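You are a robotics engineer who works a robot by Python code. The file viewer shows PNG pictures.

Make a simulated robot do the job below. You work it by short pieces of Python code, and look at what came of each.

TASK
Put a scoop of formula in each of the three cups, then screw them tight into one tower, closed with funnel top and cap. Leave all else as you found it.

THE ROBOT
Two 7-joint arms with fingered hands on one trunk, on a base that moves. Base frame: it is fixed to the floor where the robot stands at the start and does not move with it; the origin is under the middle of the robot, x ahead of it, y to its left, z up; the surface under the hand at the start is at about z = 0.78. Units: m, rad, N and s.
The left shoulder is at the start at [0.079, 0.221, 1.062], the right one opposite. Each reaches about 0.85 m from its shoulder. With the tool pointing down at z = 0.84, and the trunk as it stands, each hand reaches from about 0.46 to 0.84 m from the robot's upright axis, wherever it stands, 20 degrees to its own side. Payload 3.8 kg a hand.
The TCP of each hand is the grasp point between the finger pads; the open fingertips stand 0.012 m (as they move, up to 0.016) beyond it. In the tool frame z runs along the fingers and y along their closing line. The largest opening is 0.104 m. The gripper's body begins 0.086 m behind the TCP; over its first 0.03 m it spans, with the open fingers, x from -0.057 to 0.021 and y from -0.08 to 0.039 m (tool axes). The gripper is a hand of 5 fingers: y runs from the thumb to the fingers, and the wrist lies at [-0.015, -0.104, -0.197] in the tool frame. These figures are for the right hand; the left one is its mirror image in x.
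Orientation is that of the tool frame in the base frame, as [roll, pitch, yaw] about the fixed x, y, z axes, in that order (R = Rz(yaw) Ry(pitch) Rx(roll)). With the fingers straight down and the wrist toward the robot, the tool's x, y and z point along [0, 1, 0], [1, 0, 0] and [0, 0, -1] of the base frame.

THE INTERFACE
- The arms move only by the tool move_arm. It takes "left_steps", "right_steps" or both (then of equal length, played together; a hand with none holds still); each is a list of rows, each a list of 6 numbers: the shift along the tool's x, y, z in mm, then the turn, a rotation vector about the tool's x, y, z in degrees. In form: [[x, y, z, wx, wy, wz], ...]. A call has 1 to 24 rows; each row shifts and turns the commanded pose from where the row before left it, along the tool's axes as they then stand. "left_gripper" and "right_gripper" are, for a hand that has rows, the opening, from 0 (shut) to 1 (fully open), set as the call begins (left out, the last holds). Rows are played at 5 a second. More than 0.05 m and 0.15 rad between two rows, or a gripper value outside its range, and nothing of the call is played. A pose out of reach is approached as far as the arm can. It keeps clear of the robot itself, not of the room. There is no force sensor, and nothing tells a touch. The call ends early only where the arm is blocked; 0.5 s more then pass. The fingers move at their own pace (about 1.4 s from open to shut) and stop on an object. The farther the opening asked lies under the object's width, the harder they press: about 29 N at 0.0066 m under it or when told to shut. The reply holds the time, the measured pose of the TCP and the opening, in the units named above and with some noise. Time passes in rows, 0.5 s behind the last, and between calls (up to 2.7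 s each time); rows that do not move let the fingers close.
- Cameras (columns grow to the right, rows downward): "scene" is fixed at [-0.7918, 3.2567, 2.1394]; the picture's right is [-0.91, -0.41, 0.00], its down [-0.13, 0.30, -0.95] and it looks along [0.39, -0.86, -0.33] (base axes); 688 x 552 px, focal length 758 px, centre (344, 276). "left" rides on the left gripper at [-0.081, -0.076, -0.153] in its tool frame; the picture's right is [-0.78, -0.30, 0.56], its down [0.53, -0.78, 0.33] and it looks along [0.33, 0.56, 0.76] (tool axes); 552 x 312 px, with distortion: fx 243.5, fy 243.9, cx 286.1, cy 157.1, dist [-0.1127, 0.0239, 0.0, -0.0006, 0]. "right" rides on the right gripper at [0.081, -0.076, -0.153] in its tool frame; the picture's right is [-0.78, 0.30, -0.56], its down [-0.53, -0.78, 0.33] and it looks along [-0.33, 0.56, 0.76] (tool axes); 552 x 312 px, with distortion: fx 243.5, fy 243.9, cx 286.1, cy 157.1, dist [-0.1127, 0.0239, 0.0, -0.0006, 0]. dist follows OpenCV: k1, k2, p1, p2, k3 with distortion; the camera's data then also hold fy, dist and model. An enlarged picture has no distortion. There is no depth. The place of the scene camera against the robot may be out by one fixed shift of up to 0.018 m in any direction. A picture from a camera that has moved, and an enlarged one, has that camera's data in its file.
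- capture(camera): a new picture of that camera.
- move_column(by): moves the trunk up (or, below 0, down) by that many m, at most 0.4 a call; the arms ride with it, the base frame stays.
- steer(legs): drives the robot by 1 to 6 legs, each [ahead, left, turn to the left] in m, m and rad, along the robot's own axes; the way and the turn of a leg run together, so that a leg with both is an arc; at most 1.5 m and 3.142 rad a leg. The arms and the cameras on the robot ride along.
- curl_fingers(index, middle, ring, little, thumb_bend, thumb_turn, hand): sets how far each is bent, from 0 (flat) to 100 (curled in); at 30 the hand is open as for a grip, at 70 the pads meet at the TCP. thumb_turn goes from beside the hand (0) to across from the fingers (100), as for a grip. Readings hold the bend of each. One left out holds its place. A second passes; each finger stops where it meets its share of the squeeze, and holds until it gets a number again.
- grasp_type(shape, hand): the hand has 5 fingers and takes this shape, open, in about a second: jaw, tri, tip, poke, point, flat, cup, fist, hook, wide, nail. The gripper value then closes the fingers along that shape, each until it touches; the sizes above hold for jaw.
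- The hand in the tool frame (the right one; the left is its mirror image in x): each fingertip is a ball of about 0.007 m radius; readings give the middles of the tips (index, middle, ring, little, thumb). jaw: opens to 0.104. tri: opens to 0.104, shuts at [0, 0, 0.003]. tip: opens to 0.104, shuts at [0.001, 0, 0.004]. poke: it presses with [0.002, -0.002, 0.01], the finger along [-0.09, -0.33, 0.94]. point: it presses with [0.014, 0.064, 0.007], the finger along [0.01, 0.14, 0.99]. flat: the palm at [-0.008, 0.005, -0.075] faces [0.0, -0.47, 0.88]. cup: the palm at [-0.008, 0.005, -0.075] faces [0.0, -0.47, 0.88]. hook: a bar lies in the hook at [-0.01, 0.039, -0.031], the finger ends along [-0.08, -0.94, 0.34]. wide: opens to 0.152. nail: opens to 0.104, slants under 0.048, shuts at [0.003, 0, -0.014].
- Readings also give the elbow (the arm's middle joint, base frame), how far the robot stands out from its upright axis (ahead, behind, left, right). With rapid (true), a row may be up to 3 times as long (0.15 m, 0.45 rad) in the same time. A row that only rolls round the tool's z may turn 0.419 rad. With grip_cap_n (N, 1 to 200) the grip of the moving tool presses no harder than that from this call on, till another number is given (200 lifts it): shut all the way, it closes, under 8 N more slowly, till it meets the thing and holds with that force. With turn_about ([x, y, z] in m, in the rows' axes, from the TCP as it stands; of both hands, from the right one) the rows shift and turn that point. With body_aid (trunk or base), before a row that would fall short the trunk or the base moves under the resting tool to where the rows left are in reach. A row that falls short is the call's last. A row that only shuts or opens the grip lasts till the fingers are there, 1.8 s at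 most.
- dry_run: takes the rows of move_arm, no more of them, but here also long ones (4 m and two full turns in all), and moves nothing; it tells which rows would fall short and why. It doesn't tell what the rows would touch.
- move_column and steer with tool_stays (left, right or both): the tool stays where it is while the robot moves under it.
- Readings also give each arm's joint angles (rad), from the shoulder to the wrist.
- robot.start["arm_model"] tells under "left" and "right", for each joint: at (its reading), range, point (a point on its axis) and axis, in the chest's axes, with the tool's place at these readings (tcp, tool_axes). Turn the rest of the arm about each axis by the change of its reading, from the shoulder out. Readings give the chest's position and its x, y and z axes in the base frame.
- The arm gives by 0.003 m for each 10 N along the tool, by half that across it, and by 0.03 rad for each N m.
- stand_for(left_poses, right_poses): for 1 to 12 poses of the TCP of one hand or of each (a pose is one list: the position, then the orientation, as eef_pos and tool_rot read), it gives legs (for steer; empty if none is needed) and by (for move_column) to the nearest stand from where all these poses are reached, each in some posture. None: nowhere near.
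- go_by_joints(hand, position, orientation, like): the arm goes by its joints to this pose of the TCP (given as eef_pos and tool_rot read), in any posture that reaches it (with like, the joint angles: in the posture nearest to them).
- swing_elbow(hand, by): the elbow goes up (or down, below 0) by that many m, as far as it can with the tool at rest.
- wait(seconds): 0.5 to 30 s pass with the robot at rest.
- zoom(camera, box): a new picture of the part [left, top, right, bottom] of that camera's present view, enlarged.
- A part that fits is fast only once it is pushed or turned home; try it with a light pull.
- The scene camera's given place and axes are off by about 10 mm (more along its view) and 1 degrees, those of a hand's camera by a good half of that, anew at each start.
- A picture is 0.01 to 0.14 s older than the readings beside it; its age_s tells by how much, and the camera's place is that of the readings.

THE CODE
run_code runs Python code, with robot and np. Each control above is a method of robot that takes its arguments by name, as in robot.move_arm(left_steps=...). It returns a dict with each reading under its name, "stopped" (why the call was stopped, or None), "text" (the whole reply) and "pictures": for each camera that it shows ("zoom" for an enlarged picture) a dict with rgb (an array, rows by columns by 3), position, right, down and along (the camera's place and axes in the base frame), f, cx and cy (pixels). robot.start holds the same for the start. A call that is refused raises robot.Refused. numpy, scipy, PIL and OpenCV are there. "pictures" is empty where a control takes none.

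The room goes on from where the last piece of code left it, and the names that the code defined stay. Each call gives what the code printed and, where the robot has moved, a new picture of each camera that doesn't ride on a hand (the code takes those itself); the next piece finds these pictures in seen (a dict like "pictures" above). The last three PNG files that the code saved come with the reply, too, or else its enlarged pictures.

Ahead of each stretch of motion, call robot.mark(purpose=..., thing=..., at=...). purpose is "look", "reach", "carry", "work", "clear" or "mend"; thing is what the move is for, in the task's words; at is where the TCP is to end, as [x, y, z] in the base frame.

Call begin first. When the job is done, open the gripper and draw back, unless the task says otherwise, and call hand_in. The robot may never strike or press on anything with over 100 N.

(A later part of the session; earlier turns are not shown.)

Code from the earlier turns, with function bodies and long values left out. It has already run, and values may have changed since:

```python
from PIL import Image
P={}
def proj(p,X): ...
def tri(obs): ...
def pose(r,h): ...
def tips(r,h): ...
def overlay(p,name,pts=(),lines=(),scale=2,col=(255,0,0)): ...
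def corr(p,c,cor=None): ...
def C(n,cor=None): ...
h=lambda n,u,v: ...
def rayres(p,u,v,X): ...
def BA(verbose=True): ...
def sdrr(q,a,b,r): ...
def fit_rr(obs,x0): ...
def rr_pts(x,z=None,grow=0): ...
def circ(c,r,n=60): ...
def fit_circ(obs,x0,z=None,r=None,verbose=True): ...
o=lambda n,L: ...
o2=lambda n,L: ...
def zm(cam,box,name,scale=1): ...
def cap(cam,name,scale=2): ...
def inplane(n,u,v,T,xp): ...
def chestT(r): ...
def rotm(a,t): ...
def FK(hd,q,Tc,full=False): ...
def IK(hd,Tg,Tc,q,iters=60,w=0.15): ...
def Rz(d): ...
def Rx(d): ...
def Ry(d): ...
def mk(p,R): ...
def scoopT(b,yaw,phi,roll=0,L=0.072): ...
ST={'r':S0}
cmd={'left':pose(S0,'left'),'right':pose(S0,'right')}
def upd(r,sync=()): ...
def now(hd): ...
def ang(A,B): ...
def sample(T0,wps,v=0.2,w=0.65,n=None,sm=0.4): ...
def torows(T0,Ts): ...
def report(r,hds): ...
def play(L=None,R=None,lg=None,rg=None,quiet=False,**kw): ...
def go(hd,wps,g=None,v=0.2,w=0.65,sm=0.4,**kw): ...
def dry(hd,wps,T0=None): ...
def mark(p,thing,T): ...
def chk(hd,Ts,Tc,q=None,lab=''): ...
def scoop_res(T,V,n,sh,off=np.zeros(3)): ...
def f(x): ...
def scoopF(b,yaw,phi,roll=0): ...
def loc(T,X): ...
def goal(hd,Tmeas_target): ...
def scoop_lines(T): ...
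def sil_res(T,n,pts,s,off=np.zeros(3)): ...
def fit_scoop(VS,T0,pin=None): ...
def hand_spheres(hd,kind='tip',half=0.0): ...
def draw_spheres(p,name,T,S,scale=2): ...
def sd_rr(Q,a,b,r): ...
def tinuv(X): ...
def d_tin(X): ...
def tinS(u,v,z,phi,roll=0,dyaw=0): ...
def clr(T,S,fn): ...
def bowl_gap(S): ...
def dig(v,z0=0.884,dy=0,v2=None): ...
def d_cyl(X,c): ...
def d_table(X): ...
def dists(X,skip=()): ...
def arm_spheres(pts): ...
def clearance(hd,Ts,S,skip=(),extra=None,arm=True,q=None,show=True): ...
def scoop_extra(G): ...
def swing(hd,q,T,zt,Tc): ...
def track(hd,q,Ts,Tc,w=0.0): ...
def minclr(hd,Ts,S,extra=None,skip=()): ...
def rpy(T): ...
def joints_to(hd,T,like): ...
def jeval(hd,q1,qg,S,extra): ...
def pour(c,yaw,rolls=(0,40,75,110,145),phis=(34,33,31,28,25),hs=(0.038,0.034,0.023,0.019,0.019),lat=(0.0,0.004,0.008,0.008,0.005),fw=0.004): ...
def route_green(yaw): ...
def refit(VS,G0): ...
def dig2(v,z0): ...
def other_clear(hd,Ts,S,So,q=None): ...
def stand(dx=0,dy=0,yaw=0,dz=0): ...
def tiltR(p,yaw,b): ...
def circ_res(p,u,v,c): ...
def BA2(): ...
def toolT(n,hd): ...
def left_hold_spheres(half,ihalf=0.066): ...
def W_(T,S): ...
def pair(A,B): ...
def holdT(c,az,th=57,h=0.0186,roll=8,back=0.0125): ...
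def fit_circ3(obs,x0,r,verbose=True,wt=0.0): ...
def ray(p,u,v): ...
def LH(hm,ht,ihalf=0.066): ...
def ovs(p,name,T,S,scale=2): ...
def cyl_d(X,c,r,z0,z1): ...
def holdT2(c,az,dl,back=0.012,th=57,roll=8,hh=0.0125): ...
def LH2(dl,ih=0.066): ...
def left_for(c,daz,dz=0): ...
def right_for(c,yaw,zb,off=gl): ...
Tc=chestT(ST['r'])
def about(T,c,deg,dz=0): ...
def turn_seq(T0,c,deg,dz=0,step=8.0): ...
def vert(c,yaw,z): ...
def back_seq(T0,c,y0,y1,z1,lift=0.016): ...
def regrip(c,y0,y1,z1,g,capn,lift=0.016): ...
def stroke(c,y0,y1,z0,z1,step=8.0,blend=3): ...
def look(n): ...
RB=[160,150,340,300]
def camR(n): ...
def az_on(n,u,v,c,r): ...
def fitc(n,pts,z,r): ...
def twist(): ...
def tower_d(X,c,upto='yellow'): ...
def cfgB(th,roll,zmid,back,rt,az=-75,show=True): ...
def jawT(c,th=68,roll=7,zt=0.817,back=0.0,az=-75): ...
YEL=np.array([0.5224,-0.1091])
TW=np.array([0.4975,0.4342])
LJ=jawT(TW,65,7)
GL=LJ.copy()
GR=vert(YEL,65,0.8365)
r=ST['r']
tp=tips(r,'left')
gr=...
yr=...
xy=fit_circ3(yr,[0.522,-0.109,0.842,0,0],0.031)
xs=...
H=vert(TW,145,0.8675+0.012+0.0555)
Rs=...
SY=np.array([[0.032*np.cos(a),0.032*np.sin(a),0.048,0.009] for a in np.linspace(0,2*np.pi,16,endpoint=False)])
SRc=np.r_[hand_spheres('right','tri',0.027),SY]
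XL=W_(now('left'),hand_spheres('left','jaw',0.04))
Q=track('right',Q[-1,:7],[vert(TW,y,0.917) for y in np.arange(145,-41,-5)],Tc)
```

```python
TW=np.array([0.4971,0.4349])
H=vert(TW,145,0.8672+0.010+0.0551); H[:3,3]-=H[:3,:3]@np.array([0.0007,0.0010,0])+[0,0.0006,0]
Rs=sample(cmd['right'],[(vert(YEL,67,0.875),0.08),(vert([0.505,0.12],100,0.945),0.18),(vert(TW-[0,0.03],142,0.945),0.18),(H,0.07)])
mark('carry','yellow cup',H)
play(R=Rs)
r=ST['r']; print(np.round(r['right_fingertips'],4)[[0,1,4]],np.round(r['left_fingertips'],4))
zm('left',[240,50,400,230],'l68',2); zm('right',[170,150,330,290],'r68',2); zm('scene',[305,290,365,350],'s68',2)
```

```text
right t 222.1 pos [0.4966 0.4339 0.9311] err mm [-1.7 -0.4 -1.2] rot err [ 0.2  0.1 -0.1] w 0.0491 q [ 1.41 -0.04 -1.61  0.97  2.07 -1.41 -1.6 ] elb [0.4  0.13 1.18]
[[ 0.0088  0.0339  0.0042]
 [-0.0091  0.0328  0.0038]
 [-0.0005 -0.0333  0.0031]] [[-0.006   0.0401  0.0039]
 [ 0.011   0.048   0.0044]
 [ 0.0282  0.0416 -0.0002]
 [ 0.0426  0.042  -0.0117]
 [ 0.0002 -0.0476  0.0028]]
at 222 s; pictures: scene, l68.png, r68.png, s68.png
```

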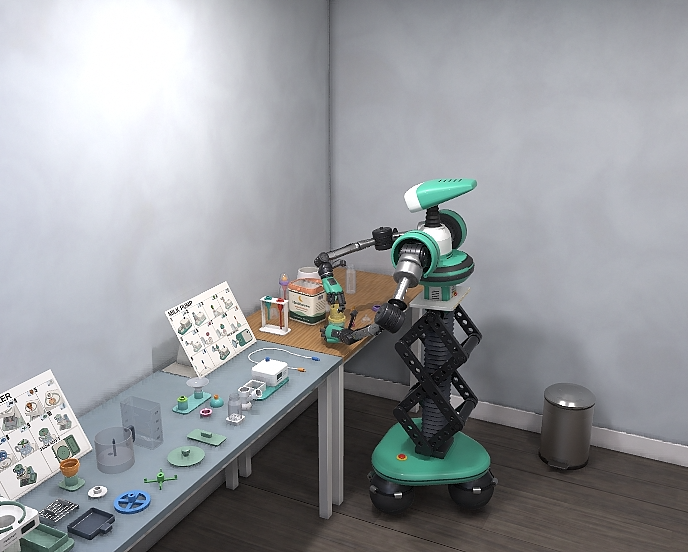

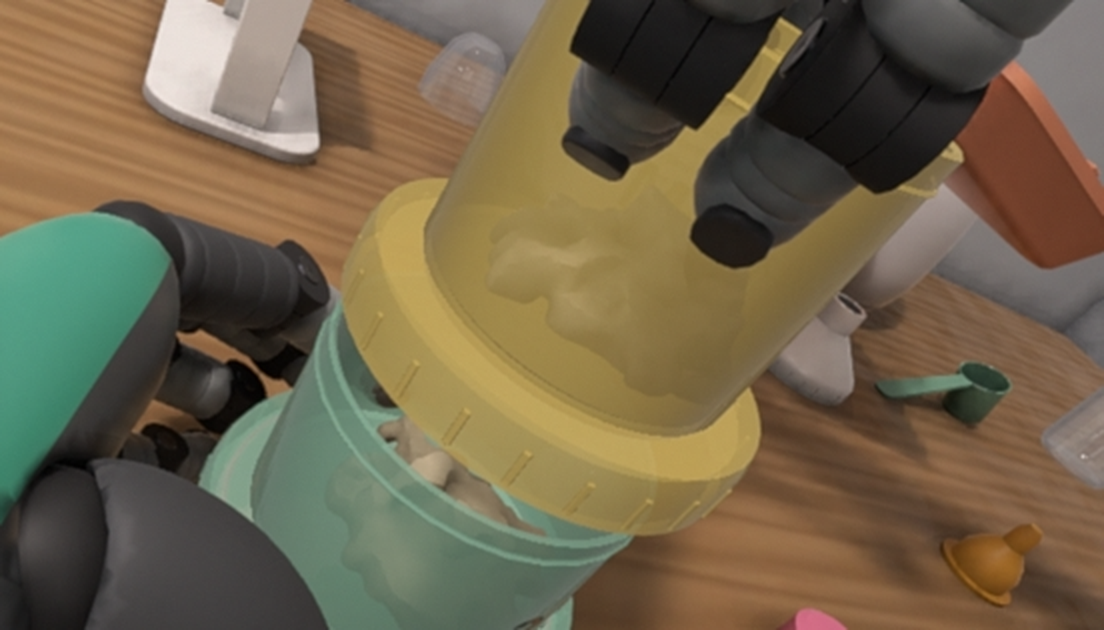

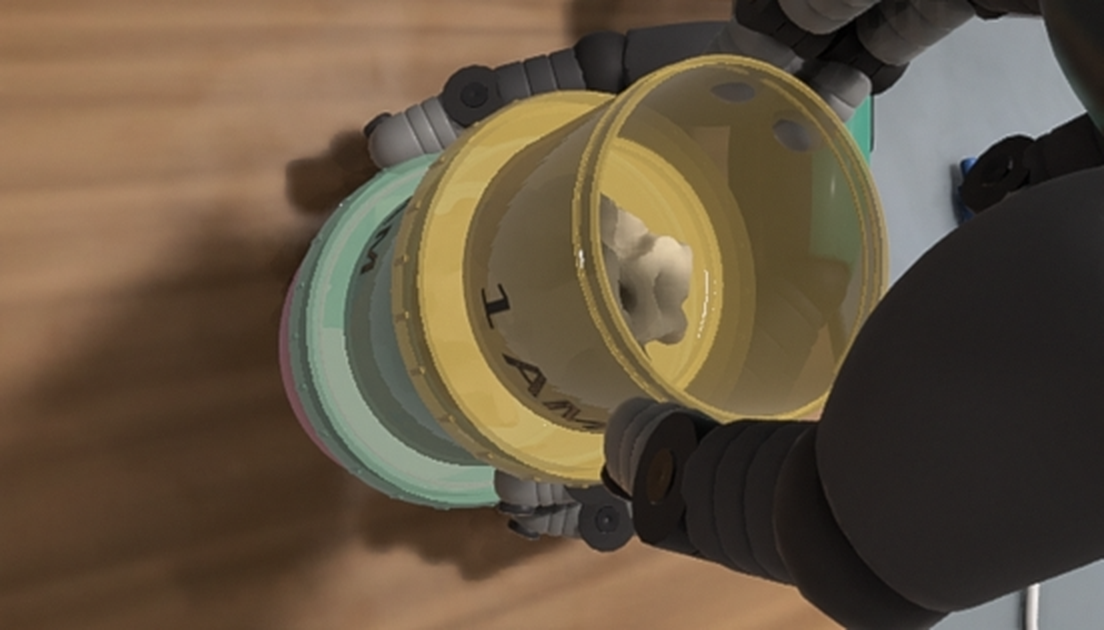

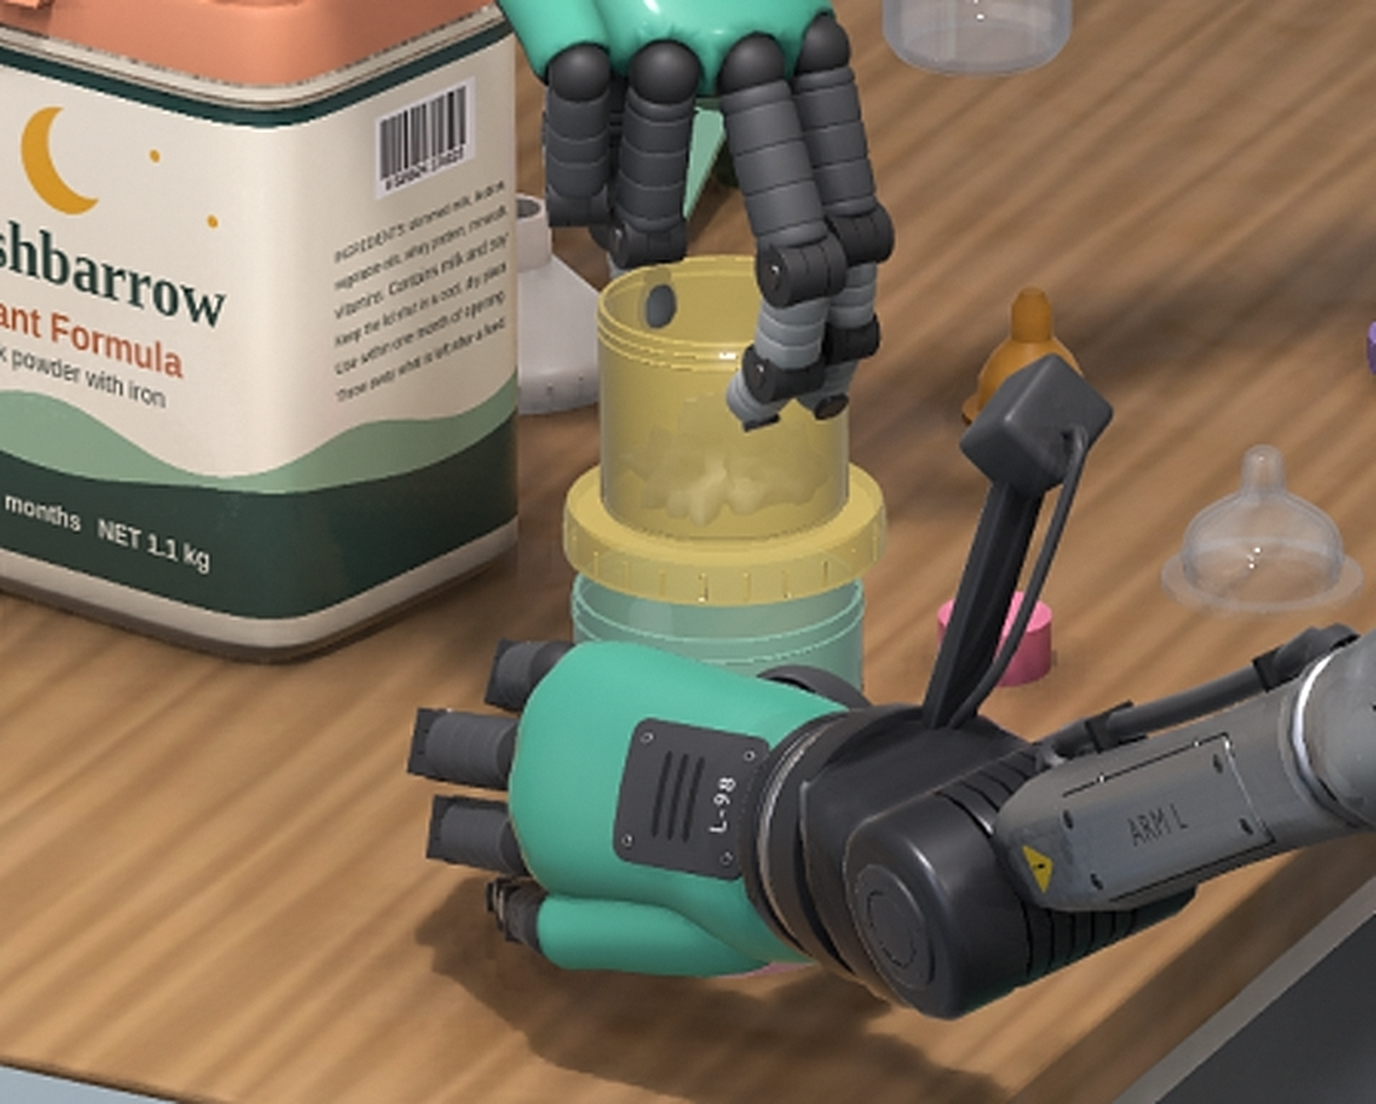

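```python
ys_l=o2('l68',[(343,300),(360,355),(400,410),(460,463),(530,503),(600,528),(660,534),(705,518)])
ys_r=o2('r68',[(425,180),(398,240),(392,305),(408,370),(445,428),(500,470),(560,485)])
xy=fit_circ3(ys_l+ys_r,[0.497,0.435,0.877,0,0],0.0396)
xy=fit_circ3(ys_l+ys_r,[0.497,0.435,0.877,0,0],0.0396,wt=200)
gr_l=o2('l68',[(336,305),(333,345),(355,398),(400,455),(460,503),(530,536),(590,546),(625,540)])
xg=fit_circ(gr_l,[0.497,0.435,0.8672,0.035],z=0.8672,r=0.0353)
gs_r=[h('r68',u,v)+(-0.0557,0.044) for u,v in [(315,240),(295,290),(290,345),(303,405),(340,460),(395,497),(450,507)]]
xg3=fit_circ3(gr_l+gs_r,[0.497,0.435,0.8672,0,0],0.0353,wt=200)
fit_circ([q[:3] for q in gs_r],[0.497,0.435,0.8115,0.044],z=0.8115,r=0.044)
yr=o2('r68',[(725,55),(660,68),(610,110),(578,180),(576,260),(603,335),(655,392),(790,77),(850,135),(886,225),(884,290),(760,421)])
xr=fit_circ3(yr,[0.497,0.435,0.939,0,0],0.031,wt=200)
for n in ('l68','r68'): overlay(C(n),n+'.png',[],[circ(xg,0.0353),circ(np.r_[xg[:2],0.8115],0.044),circ(np.r_[xg[:2],xy[2]],0.0396)],2)
```

```text
[0.4947 0.4331 0.8779] tilt deg [-1.4  1.5] [-0.4 -0.1  0.1  0.3 -0.  -0.1 -0.2 -0.5 -0.5  0.2  0.4  0.2 -0.1 -0.3 -0.5 -0.   0. ]
[0.4951 0.4335 0.878 ] tilt deg [-0.  0.] [-0.2  0.3  0.5  0.2 -0.4 -0.6 -0.4 -0.1 -0.2  0.3  0.5  0.3 -0.1 -0.3 -0.7 -0.1  0.1]
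[0.4969 0.4345 0.8672 0.0353] [ 0.8  0.3 -0.4 -0.4 -0.1  0.1  0.3  0.4]
[0.4958 0.4348 0.8682] tilt deg [-0.1  0.1] [ 1.   0.5 -0.1 -0.2 -0.  -0.  -0.1 -0.1  0.4  0.4  0.3  0.3 -0.1 -0.1 -0.3 -0.2  0.2]
[0.4954 0.4347 0.8115 0.044 ] [-0.   0.  -0.   0.1 -0.1  0.   0. ]
[0.4951 0.4331 0.9371] tilt deg [0.1 0. ] [-0.4 -0.6 -0.4  0.3  0.7  0.6 -0.2 -0.   0.6  0.7 -0.3 -1.5  0.2  0. ]
at 222 s; pictures: l68.png, r68.png
```

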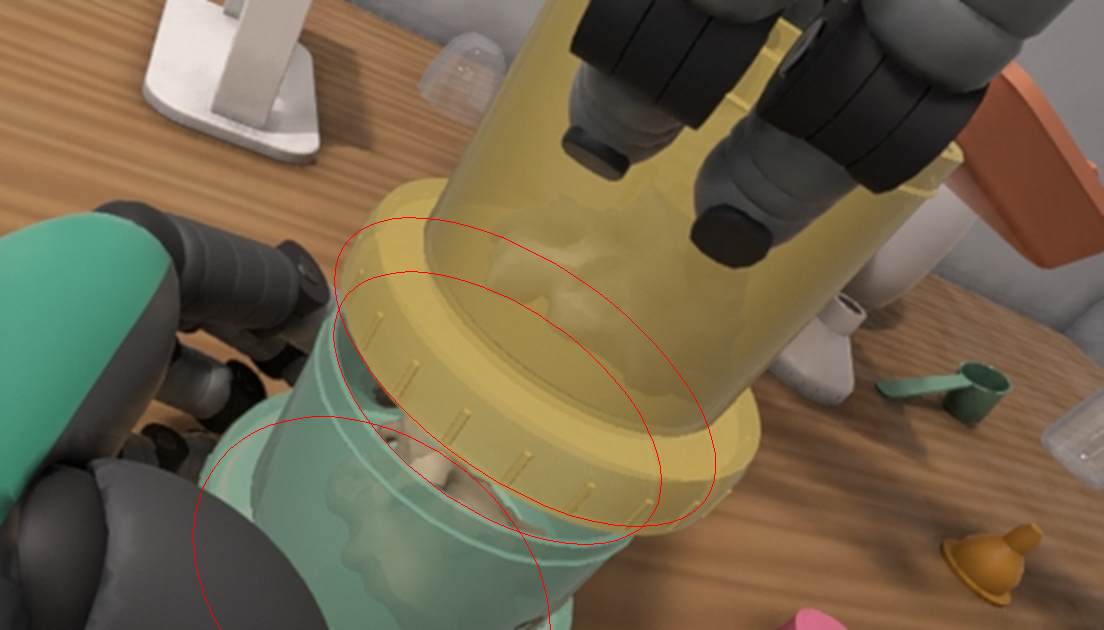

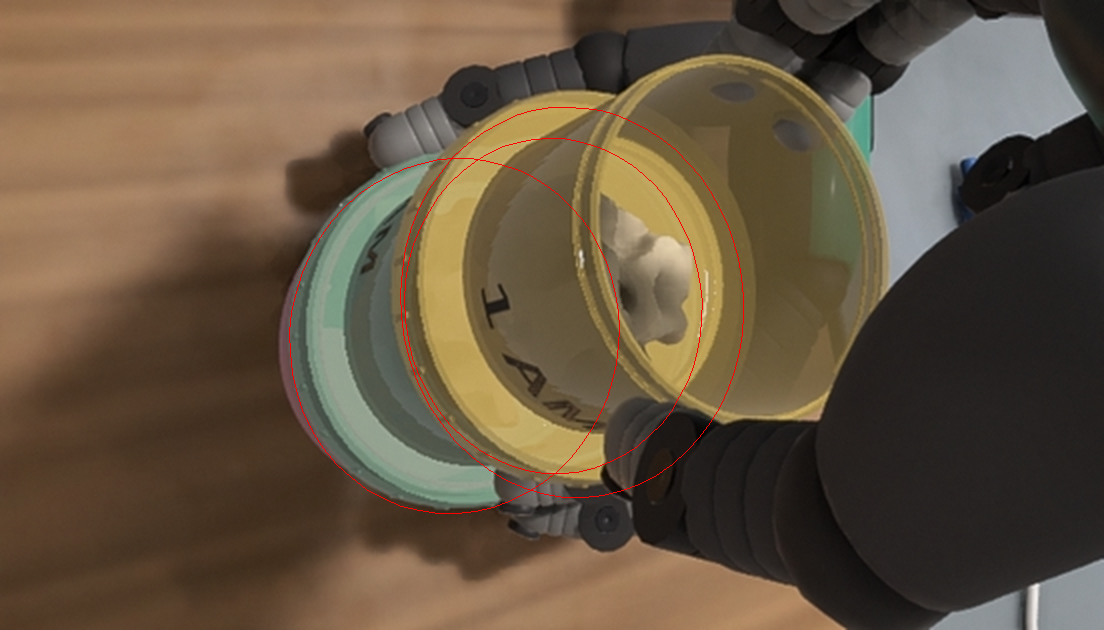

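```python
Rm=cmd['right'].copy(); Rm[:3,3]+=[0.0008,0.0013,-0.007]
R2=Rm.copy(); R2[2,3]-=0.0105
mark('carry','yellow cup',R2)
go('right',[(Rm,0.02),(R2,0.015)])
print(np.round(ST['r']['right_fingertips'],4)[[0,1,4]],cmd['right'][:3,3])
zm('left',[240,80,400,240],'l69',2); zm('right',[170,150,330,290],'r69',2); zm('scene',[315,305,360,345],'s69',2)
```

```text
right t 223.9 pos [0.4986 0.4363 0.9155] err mm [-0.5  0.7  0.7] rot err [ 0.3  0.1 -0.1] w 0.0491 q [ 1.38 -0.06 -1.62  0.93  2.05 -1.4  -1.63] elb [0.4  0.13 1.17]
[[ 0.0088  0.0339  0.0042]
 [-0.0091  0.0328  0.0038]
 [-0.0005 -0.0333  0.0031]] [0.4991 0.4356 0.9148]
at 224 s; pictures: scene, l69.png, r69.png, s69.png
```

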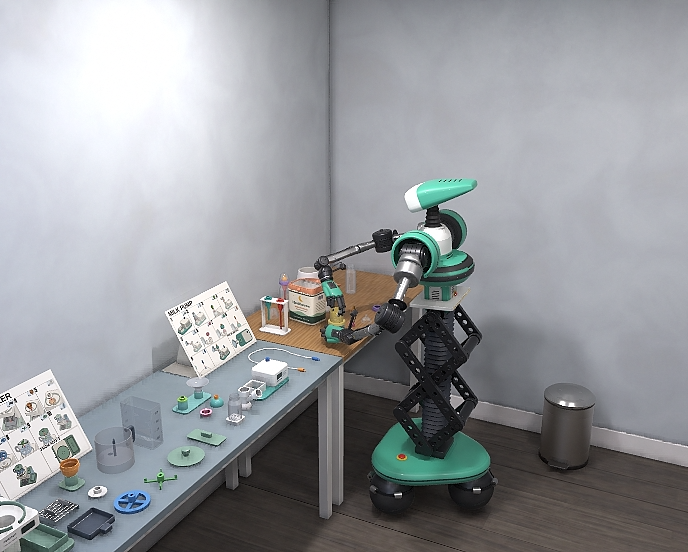

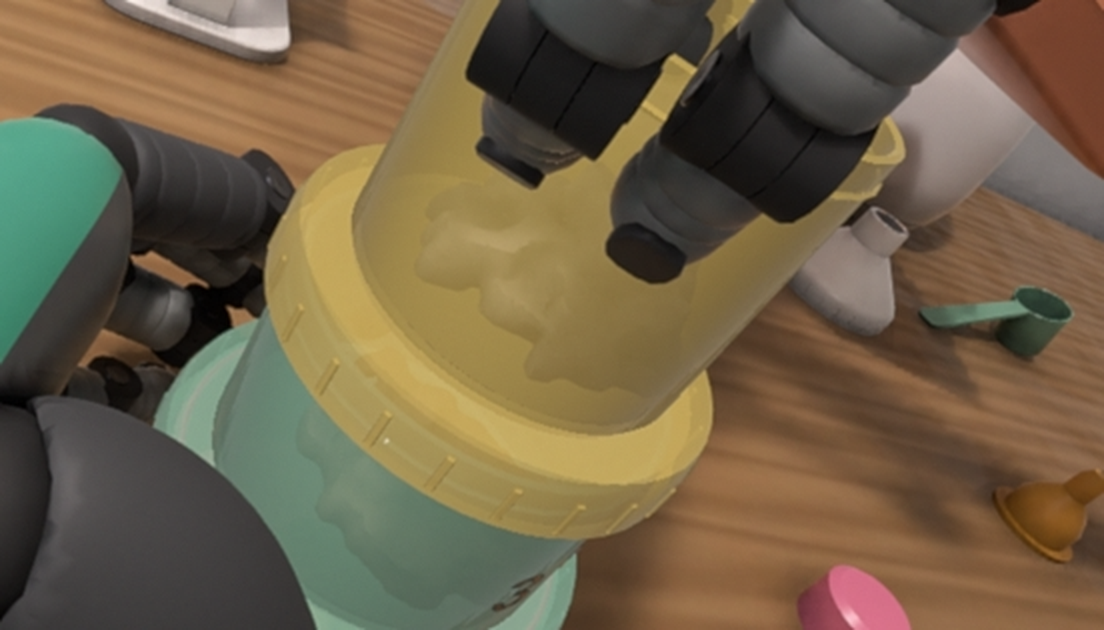

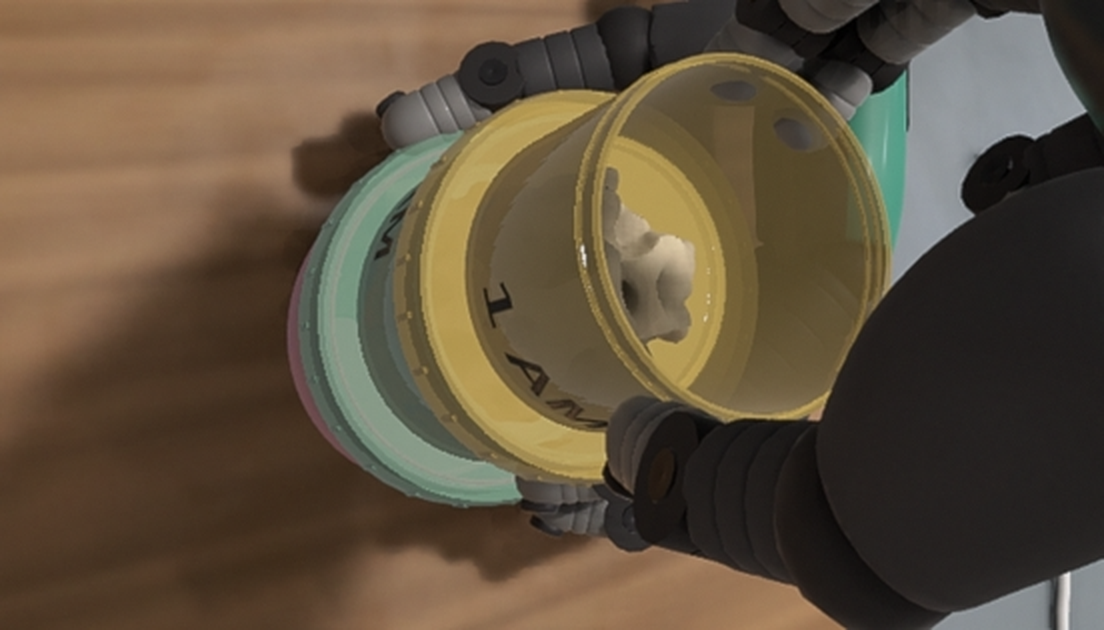

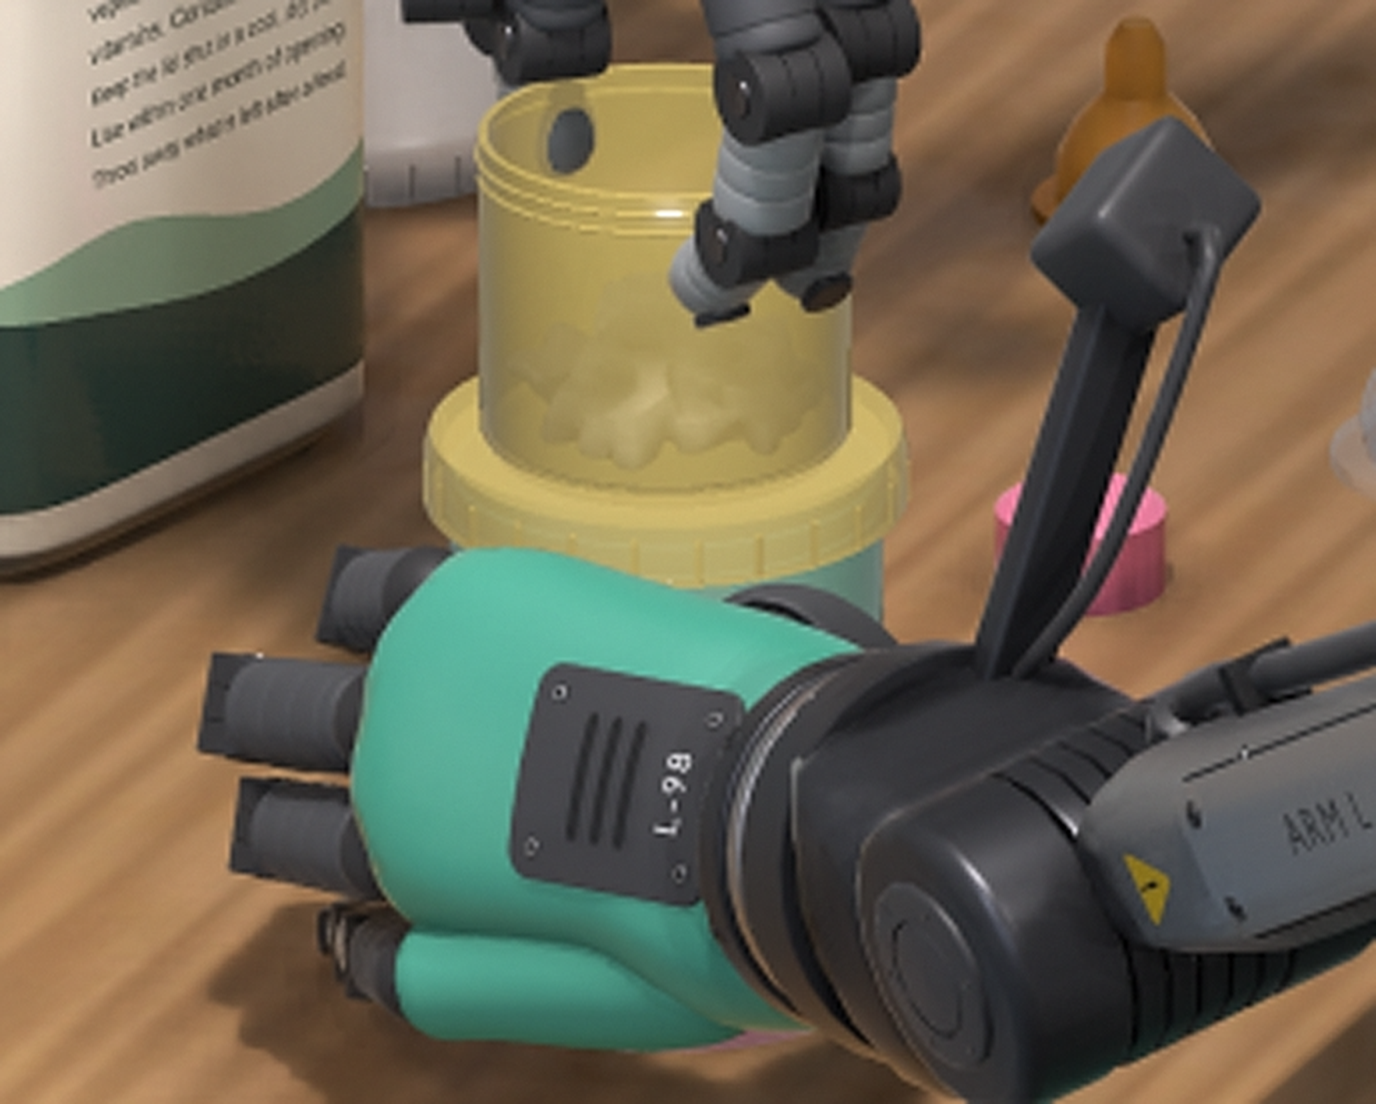

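```python
TW=np.array([0.4973,0.4351])
LB=[240,80,400,240]; RB=[170,150,330,290]
mark('work','yellow cup on green cup',vert(TW,-25,0.913))
play(R=turn_seq(cmd['right'],TW,-170,-0.0018))
twist(); look('70')
```

```text
right t 229.0 pos [0.4943 0.434  0.9148] err mm [-1.3 -0.3  1.8] rot err [ 0.2 -0.5  0. ] w 0.0491 q [ 1.32 -0.09 -1.69  1.53  0.69 -1.79  2.05] elb [0.39 0.14 1.15]
left [-0.1249  0.2282 -0.2855] [ 0.4294  0.5487 -0.061 ]
right [ 0.2282 -0.4599  0.0296] [-1.2938 -0.2916  1.8   ]
L [45.0, 39.0, 44.0, 45.0, 41.0, 99.0] [[0.0106, 0.0482, 0.0037], [0.0002, -0.0476, 0.0028]] [[0.544, 0.4447, 0.8162], [0.4504, 0.4216, 0.8158]]
R [[0.0086, 0.0326, 0.0041], [-0.0082, 0.033, 0.003], [-0.0005, -0.0333, 0.0031]]
at 229 s; pictures: scene, l70.png, r70.png
```

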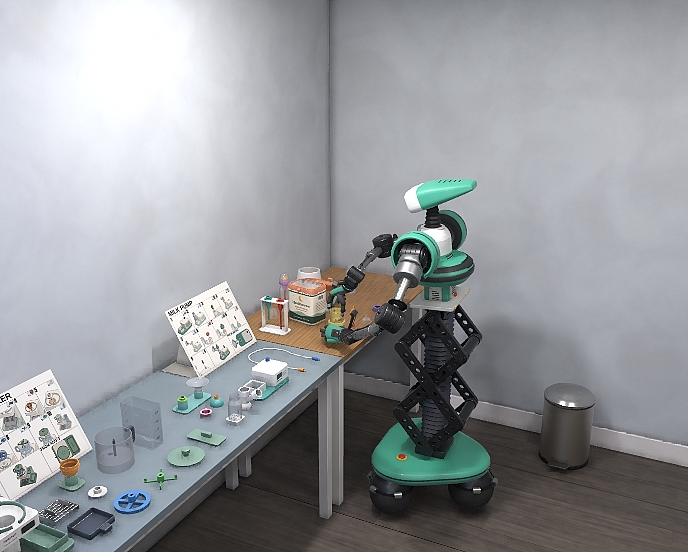

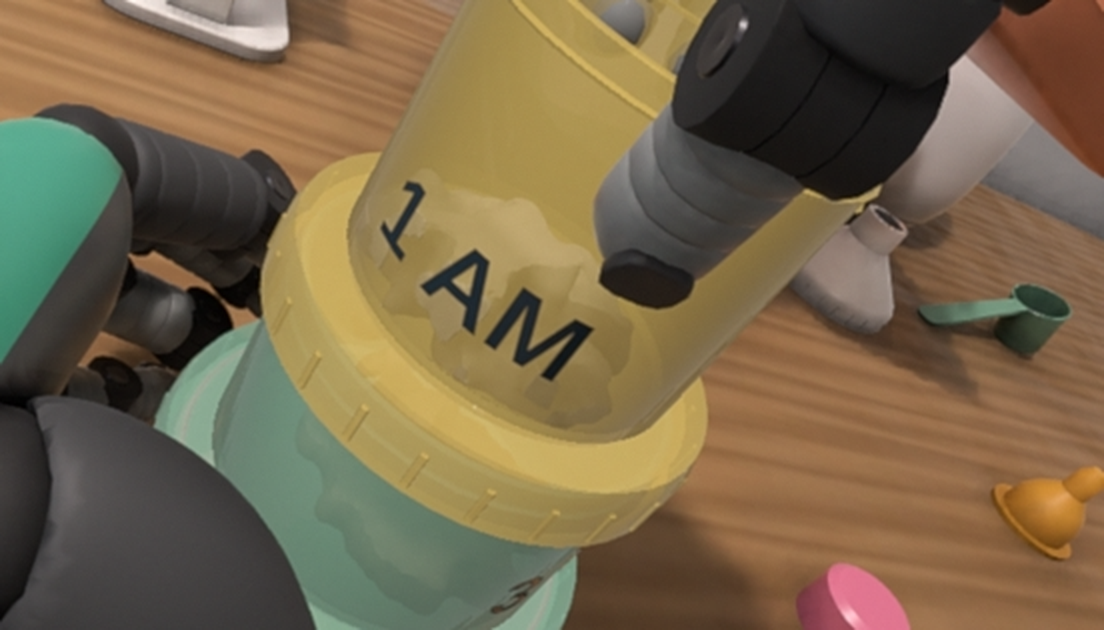

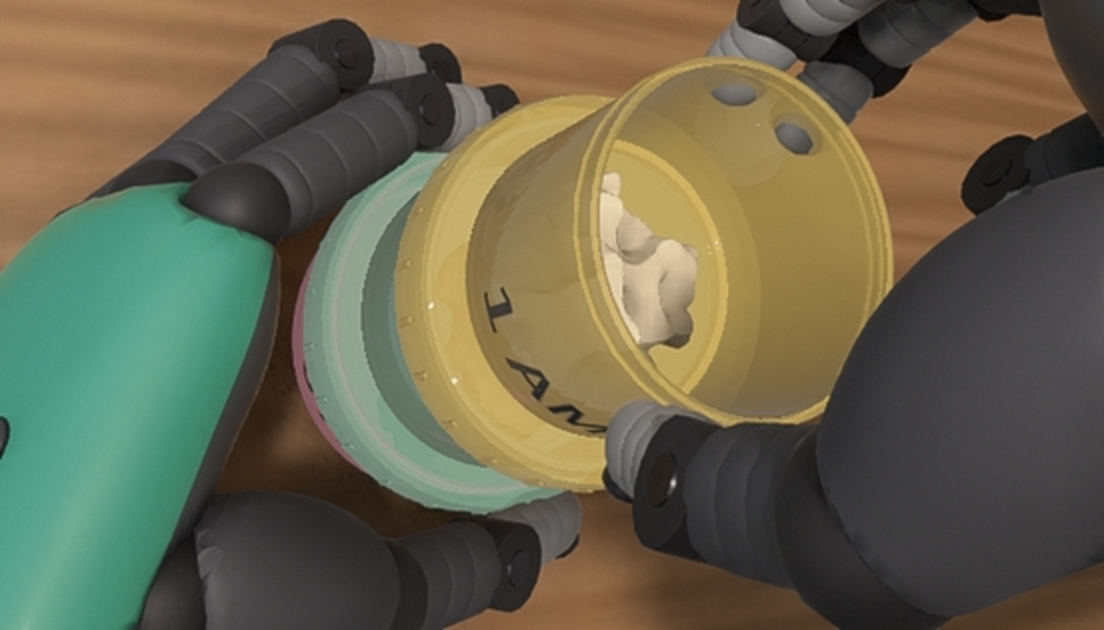

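```python
TW=np.array([0.4972,0.4350])
mark('work','yellow cup on green cup',vert(TW,-25,0.911))
regrip(TW,-25,145,0.9135,0.74,20,lift=0.014)
r=ST['r']; tp=tips(r,'right'); c=(((tp[0]+tp[1])/2+tp[4])/2)[:2]; print(c,np.round(r['right_fingertips'],4)[[0,1,4]])
assert np.linalg.norm(c-TW)<0.003
zm('right',RB,'r71a',2)
play(R=turn_seq(cmd['right'],TW,-170,-0.0025))
twist(); look('71')
```

```text
right t 235.4 pos [0.4965 0.4349 0.9113] err mm [-0.7 -0.1 -2.2] rot err [ 0.2  0.1 -0. ] w 0.0504 q [ 1.35 -0.05 -1.56  0.95  1.98 -1.42 -1.61] elb [0.4  0.13 1.16]
[0.4971 0.4346] [[ 0.0097  0.0333  0.0042]
 [-0.0088  0.0324  0.0037]
 [-0.0006 -0.0342  0.0033]]
right t 240.4 pos [0.4964 0.4353 0.9109] err mm [-0.8  0.3 -0.1] rot err [ 0.6 -0.5  0.1] w 0.0495 q [ 1.23 -0.08 -1.62  1.52  0.59 -1.82  2.  ] elb [0.38 0.13 1.13]
left [-0.2965  0.2311 -0.4004] [ 0.4294  0.5487 -0.261 ]
right [ 0.5885 -0.5009  0.0867] [-0.8  0.3 -0.1]
L [45.0, 39.0, 44.0, 45.0, 41.0, 99.0] [[0.0106, 0.0482, 0.0037], [0.0002, -0.0476, 0.0028]] [[0.544, 0.4446, 0.816], [0.4504, 0.4217, 0.8156]]
R [[0.0089, 0.0317, 0.004], [-0.0093, 0.0324, 0.0035], [0.0019, -0.0351, 0.0027]]
at 240 s; pictures: scene, r71a.png, l71.png, r71.png
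```

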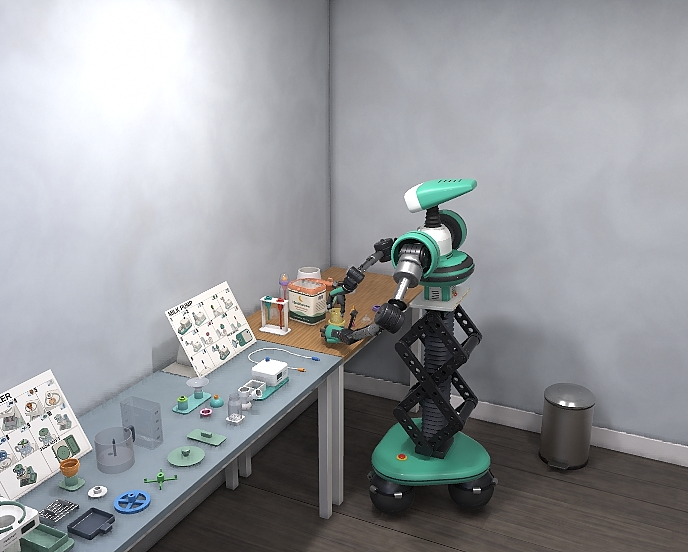

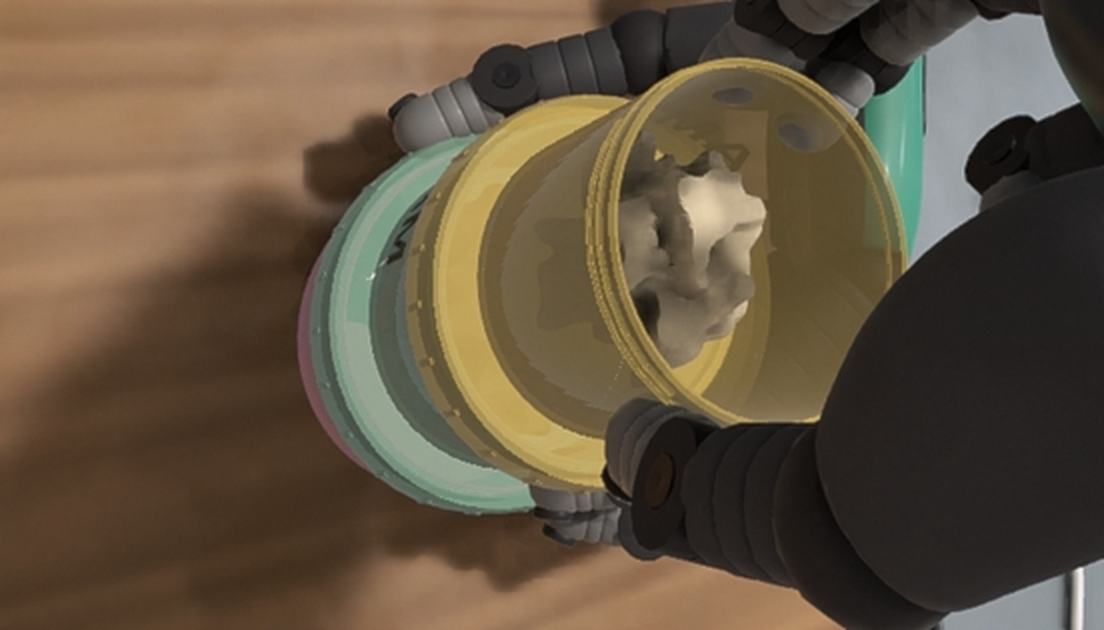

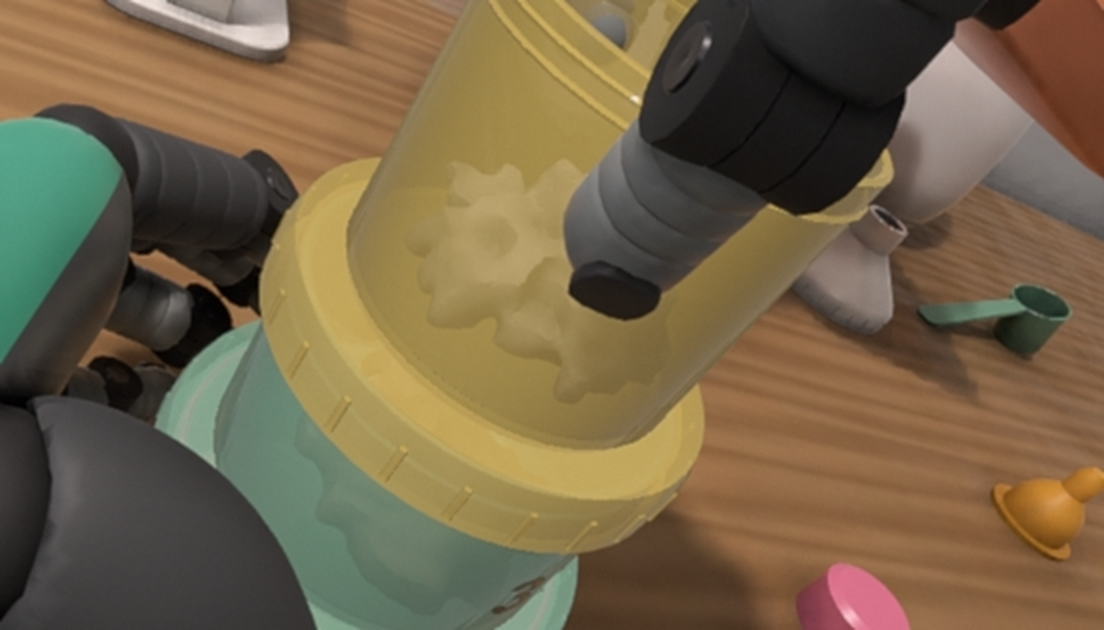

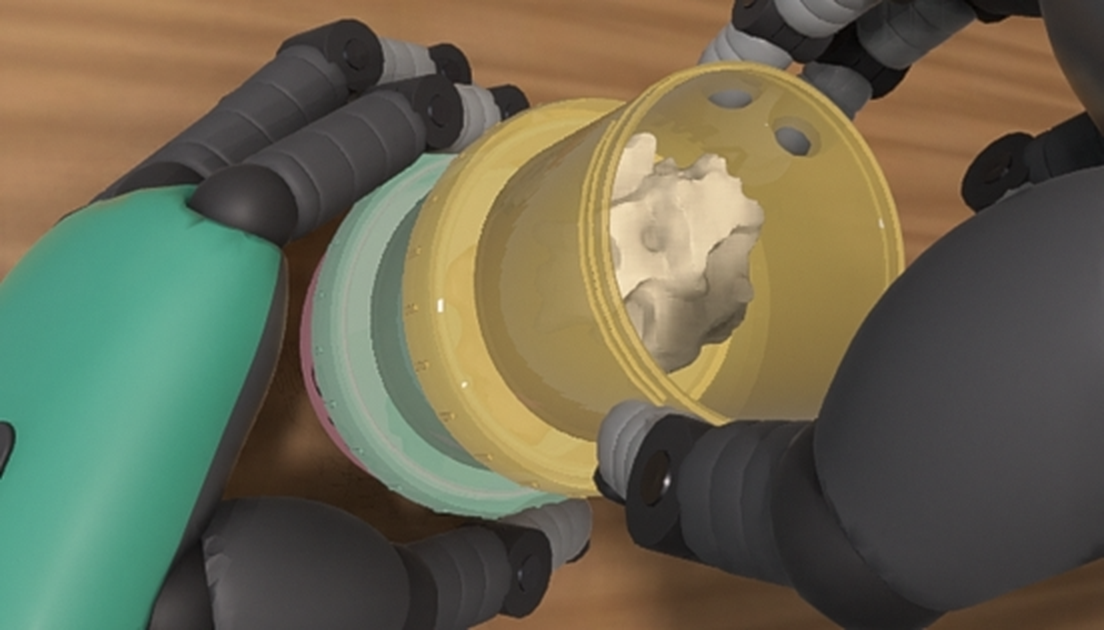

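```python
mark('work','yellow cup on green cup',vert(TW,20,0.909))
s=back_seq(cmd['right'],TW,-25,145,0.9125,0.014)
play(R=[s[0]]+s,rg=0.74,quiet=True)
play(L=[cmd['left']],R=[cmd['right']],lg=0.0,rg=0.0,grip_cap_n=29)
r=ST['r']; tp=tips(r,'right'); c=(((tp[0]+tp[1])/2+tp[4])/2)[:2]; print(c,np.round(r['right_fingertips'],4)[[0,1,4]])
assert np.linalg.norm(c-TW)<0.003
zm('right',RB,'r72a',2)
play(R=turn_seq(cmd['right'],TW,-122,-0.003))
twist(); look('72')
```

```text
left t 246.6 pos [0.4964 0.4336 0.8222] err mm [ 0.7  0.5 -0.1] rot err [-0.2  0.1 -0.3] w 0.0738 q [-0.01  0.98 -0.78  1.79  0.91  0.25  1.  ] elb [0.13 0.76 1.06]
right t 246.6 pos [0.498  0.4348 0.909 ] err mm [ 0.8 -0.2 -3.5] rot err [ 0.2  0.1 -0.1] w 0.0512 q [ 1.34 -0.06 -1.56  0.94  1.98 -1.42 -1.62] elb [0.4  0.12 1.16]
[0.4986 0.4344] [[ 0.0086  0.0324  0.0037]
 [-0.0098  0.033   0.005 ]
 [ 0.0005 -0.0342  0.0034]]
right t 250.5 pos [0.4959 0.4367 0.9092] err mm [-1.3  1.7 -0.3] rot err [ 0.6 -0.4  1.8] w 0.0421 q [ 1.36  0.2  -1.73  1.79  0.62 -1.23  1.36] elb [0.4  0.05 1.16]
left [-0.1147  0.5535 -1.758 ] [-0.1706  0.2487  2.539 ]
right [ 0.6125 -0.3926  1.7613] [-1.3  1.7 -0.3]
L [45.0, 38.0, 43.0, 48.0, 44.0, 100.0] [[0.0111, 0.0488, 0.004], [0.0022, -0.0467, 0.0029]] [[0.5442, 0.4432, 0.818], [0.4504, 0.4234, 0.8169]]
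R [[0.0102, 0.0289, 0.004], [-0.0079, 0.0326, 0.0041], [-0.0063, -0.0349, 0.0023]]
at 251 s; pictures: scene, r72a.png, l72.png, r72.png
```

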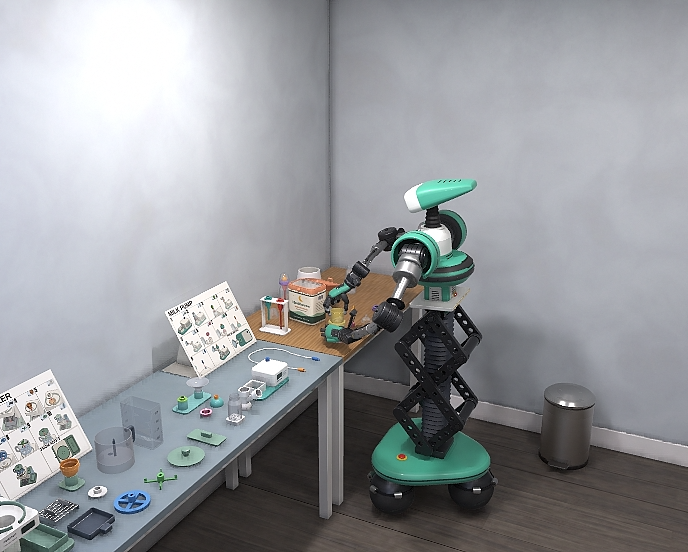

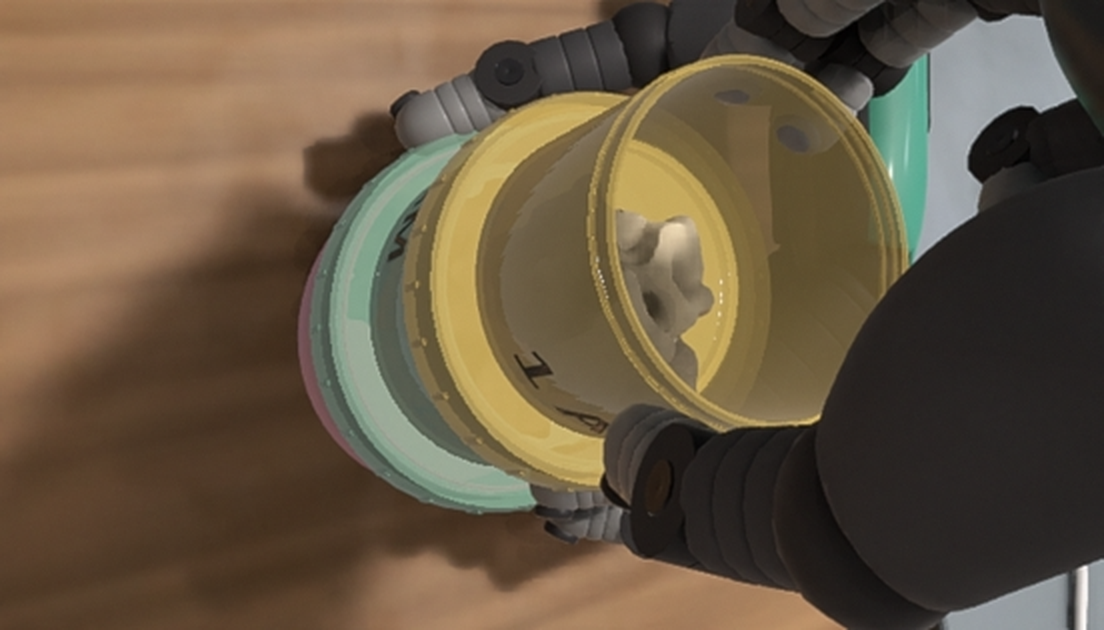

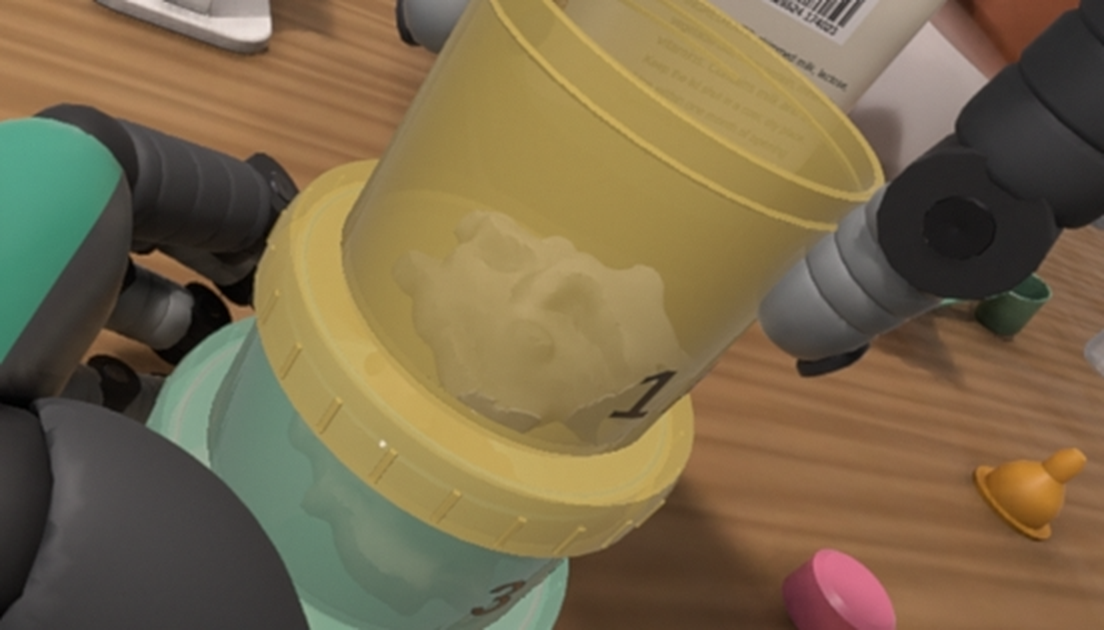

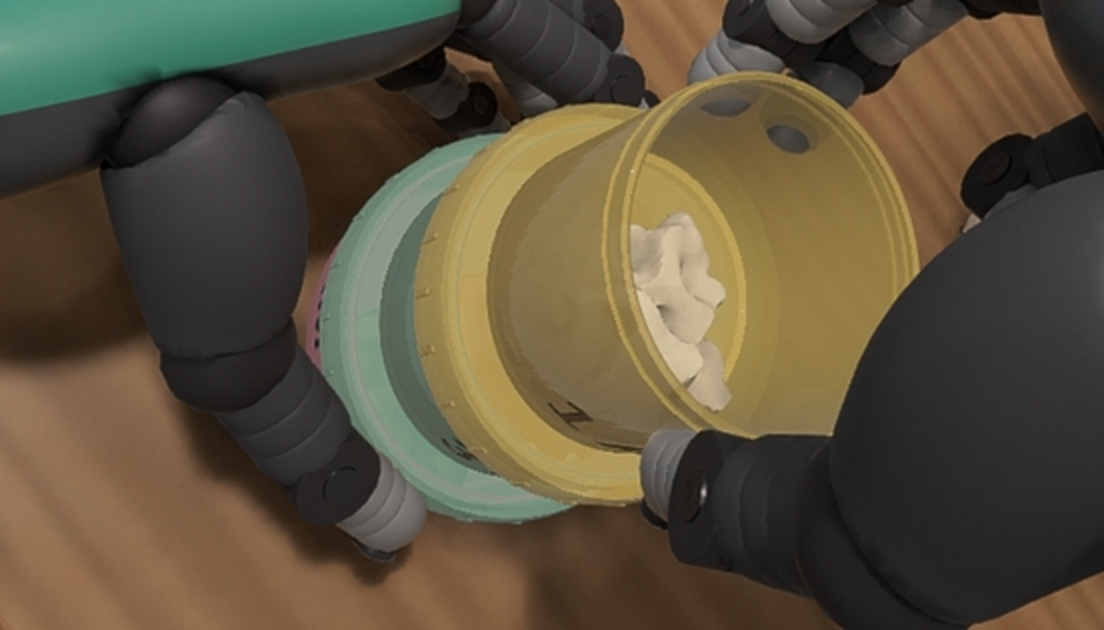

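```python
def cen(n,pts,z,r): return fit_circ(o2(n,pts),[0.495,0.435,z,r],z=z,r=r,verbose=False)[:2]
c69=cen('l69',[(266,290),(282,345),(320,403),(380,460),(450,505),(530,533),(590,540),(640,524)],0.8628,0.0396)
c72=cen('l72',[(256,310),(272,368),(308,425),(368,483),(435,525),(510,552),(570,557),(620,541)],0.859,0.0396)
print(c69,c72)
print('ribs0',[az_on('l69',u,v,c69,0.040)[0] for u,v in [(335,362),(385,415),(449,461),(518,493),(582,509)]],'3:',az_on('l69',518,596,c69,0.035)[0])
print('ribs1',[az_on('l72',u,v,c72,0.040)[0] for u,v in [(299,347),(339,401),(393,452),(458,495),(523,520),(583,528)]],'3:',az_on('l72',497,600,c72,0.035)[0])
print('1:',az_on('r69',497,305,c69,0.031)[0],az_on('l70',405,222,c69,0.031)[0],az_on('l72',645,395,c72,0.031)[0],az_on('r72',572,412,c72,0.031)[0])
c50=cen('l50',[(308,305),(340,368),(385,422),(440,462),(510,490),(580,501),(650,493),(710,460)],0.8155,0.044); print(c50)
print('g ribs0',[az_on('l50',u,v,c50,0.0445)[0] for u,v in [(342,335),(385,386),(445,431),(514,463),(585,480)]],'M',az_on('l50',633,498,c50,0.0398)[0])
zm('left',[280,170,370,240],'l72b',2)
Image.fromarray(P['l50']['rgb']).crop((220,215,360,290)).resize((1120,600),Image.LANCZOS).save('c50.png')
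```

```text
[0.4961 0.4354] [0.4952 0.4325]
ribs0 [(122.2, 0.8703), (136.6, 0.87), (151.4, 0.87), (166.1, 0.8702), (-179.4, 0.8704)] 3: (-159.2, 0.8372)
ribs1 [(111.1, 0.8671), (125.7, 0.8671), (140.2, 0.8668), (155.3, 0.8665), (169.6, 0.8667), (-176.3, 0.8672)] 3: (-168.3, 0.8379)
1: (-81.5, 0.8895) (109.0, 0.8877) (-172.3, 0.8858) (-173.3, 0.8867)
[0.4891 0.4355]
g ribs0 [(115.2, 0.8231), (129.8, 0.8232), (144.7, 0.8234), (159.5, 0.8235), (174.6, 0.8231)] M (-155.7, 0.8024)
at 251 s; pictures: l72b.png, c50.png
```

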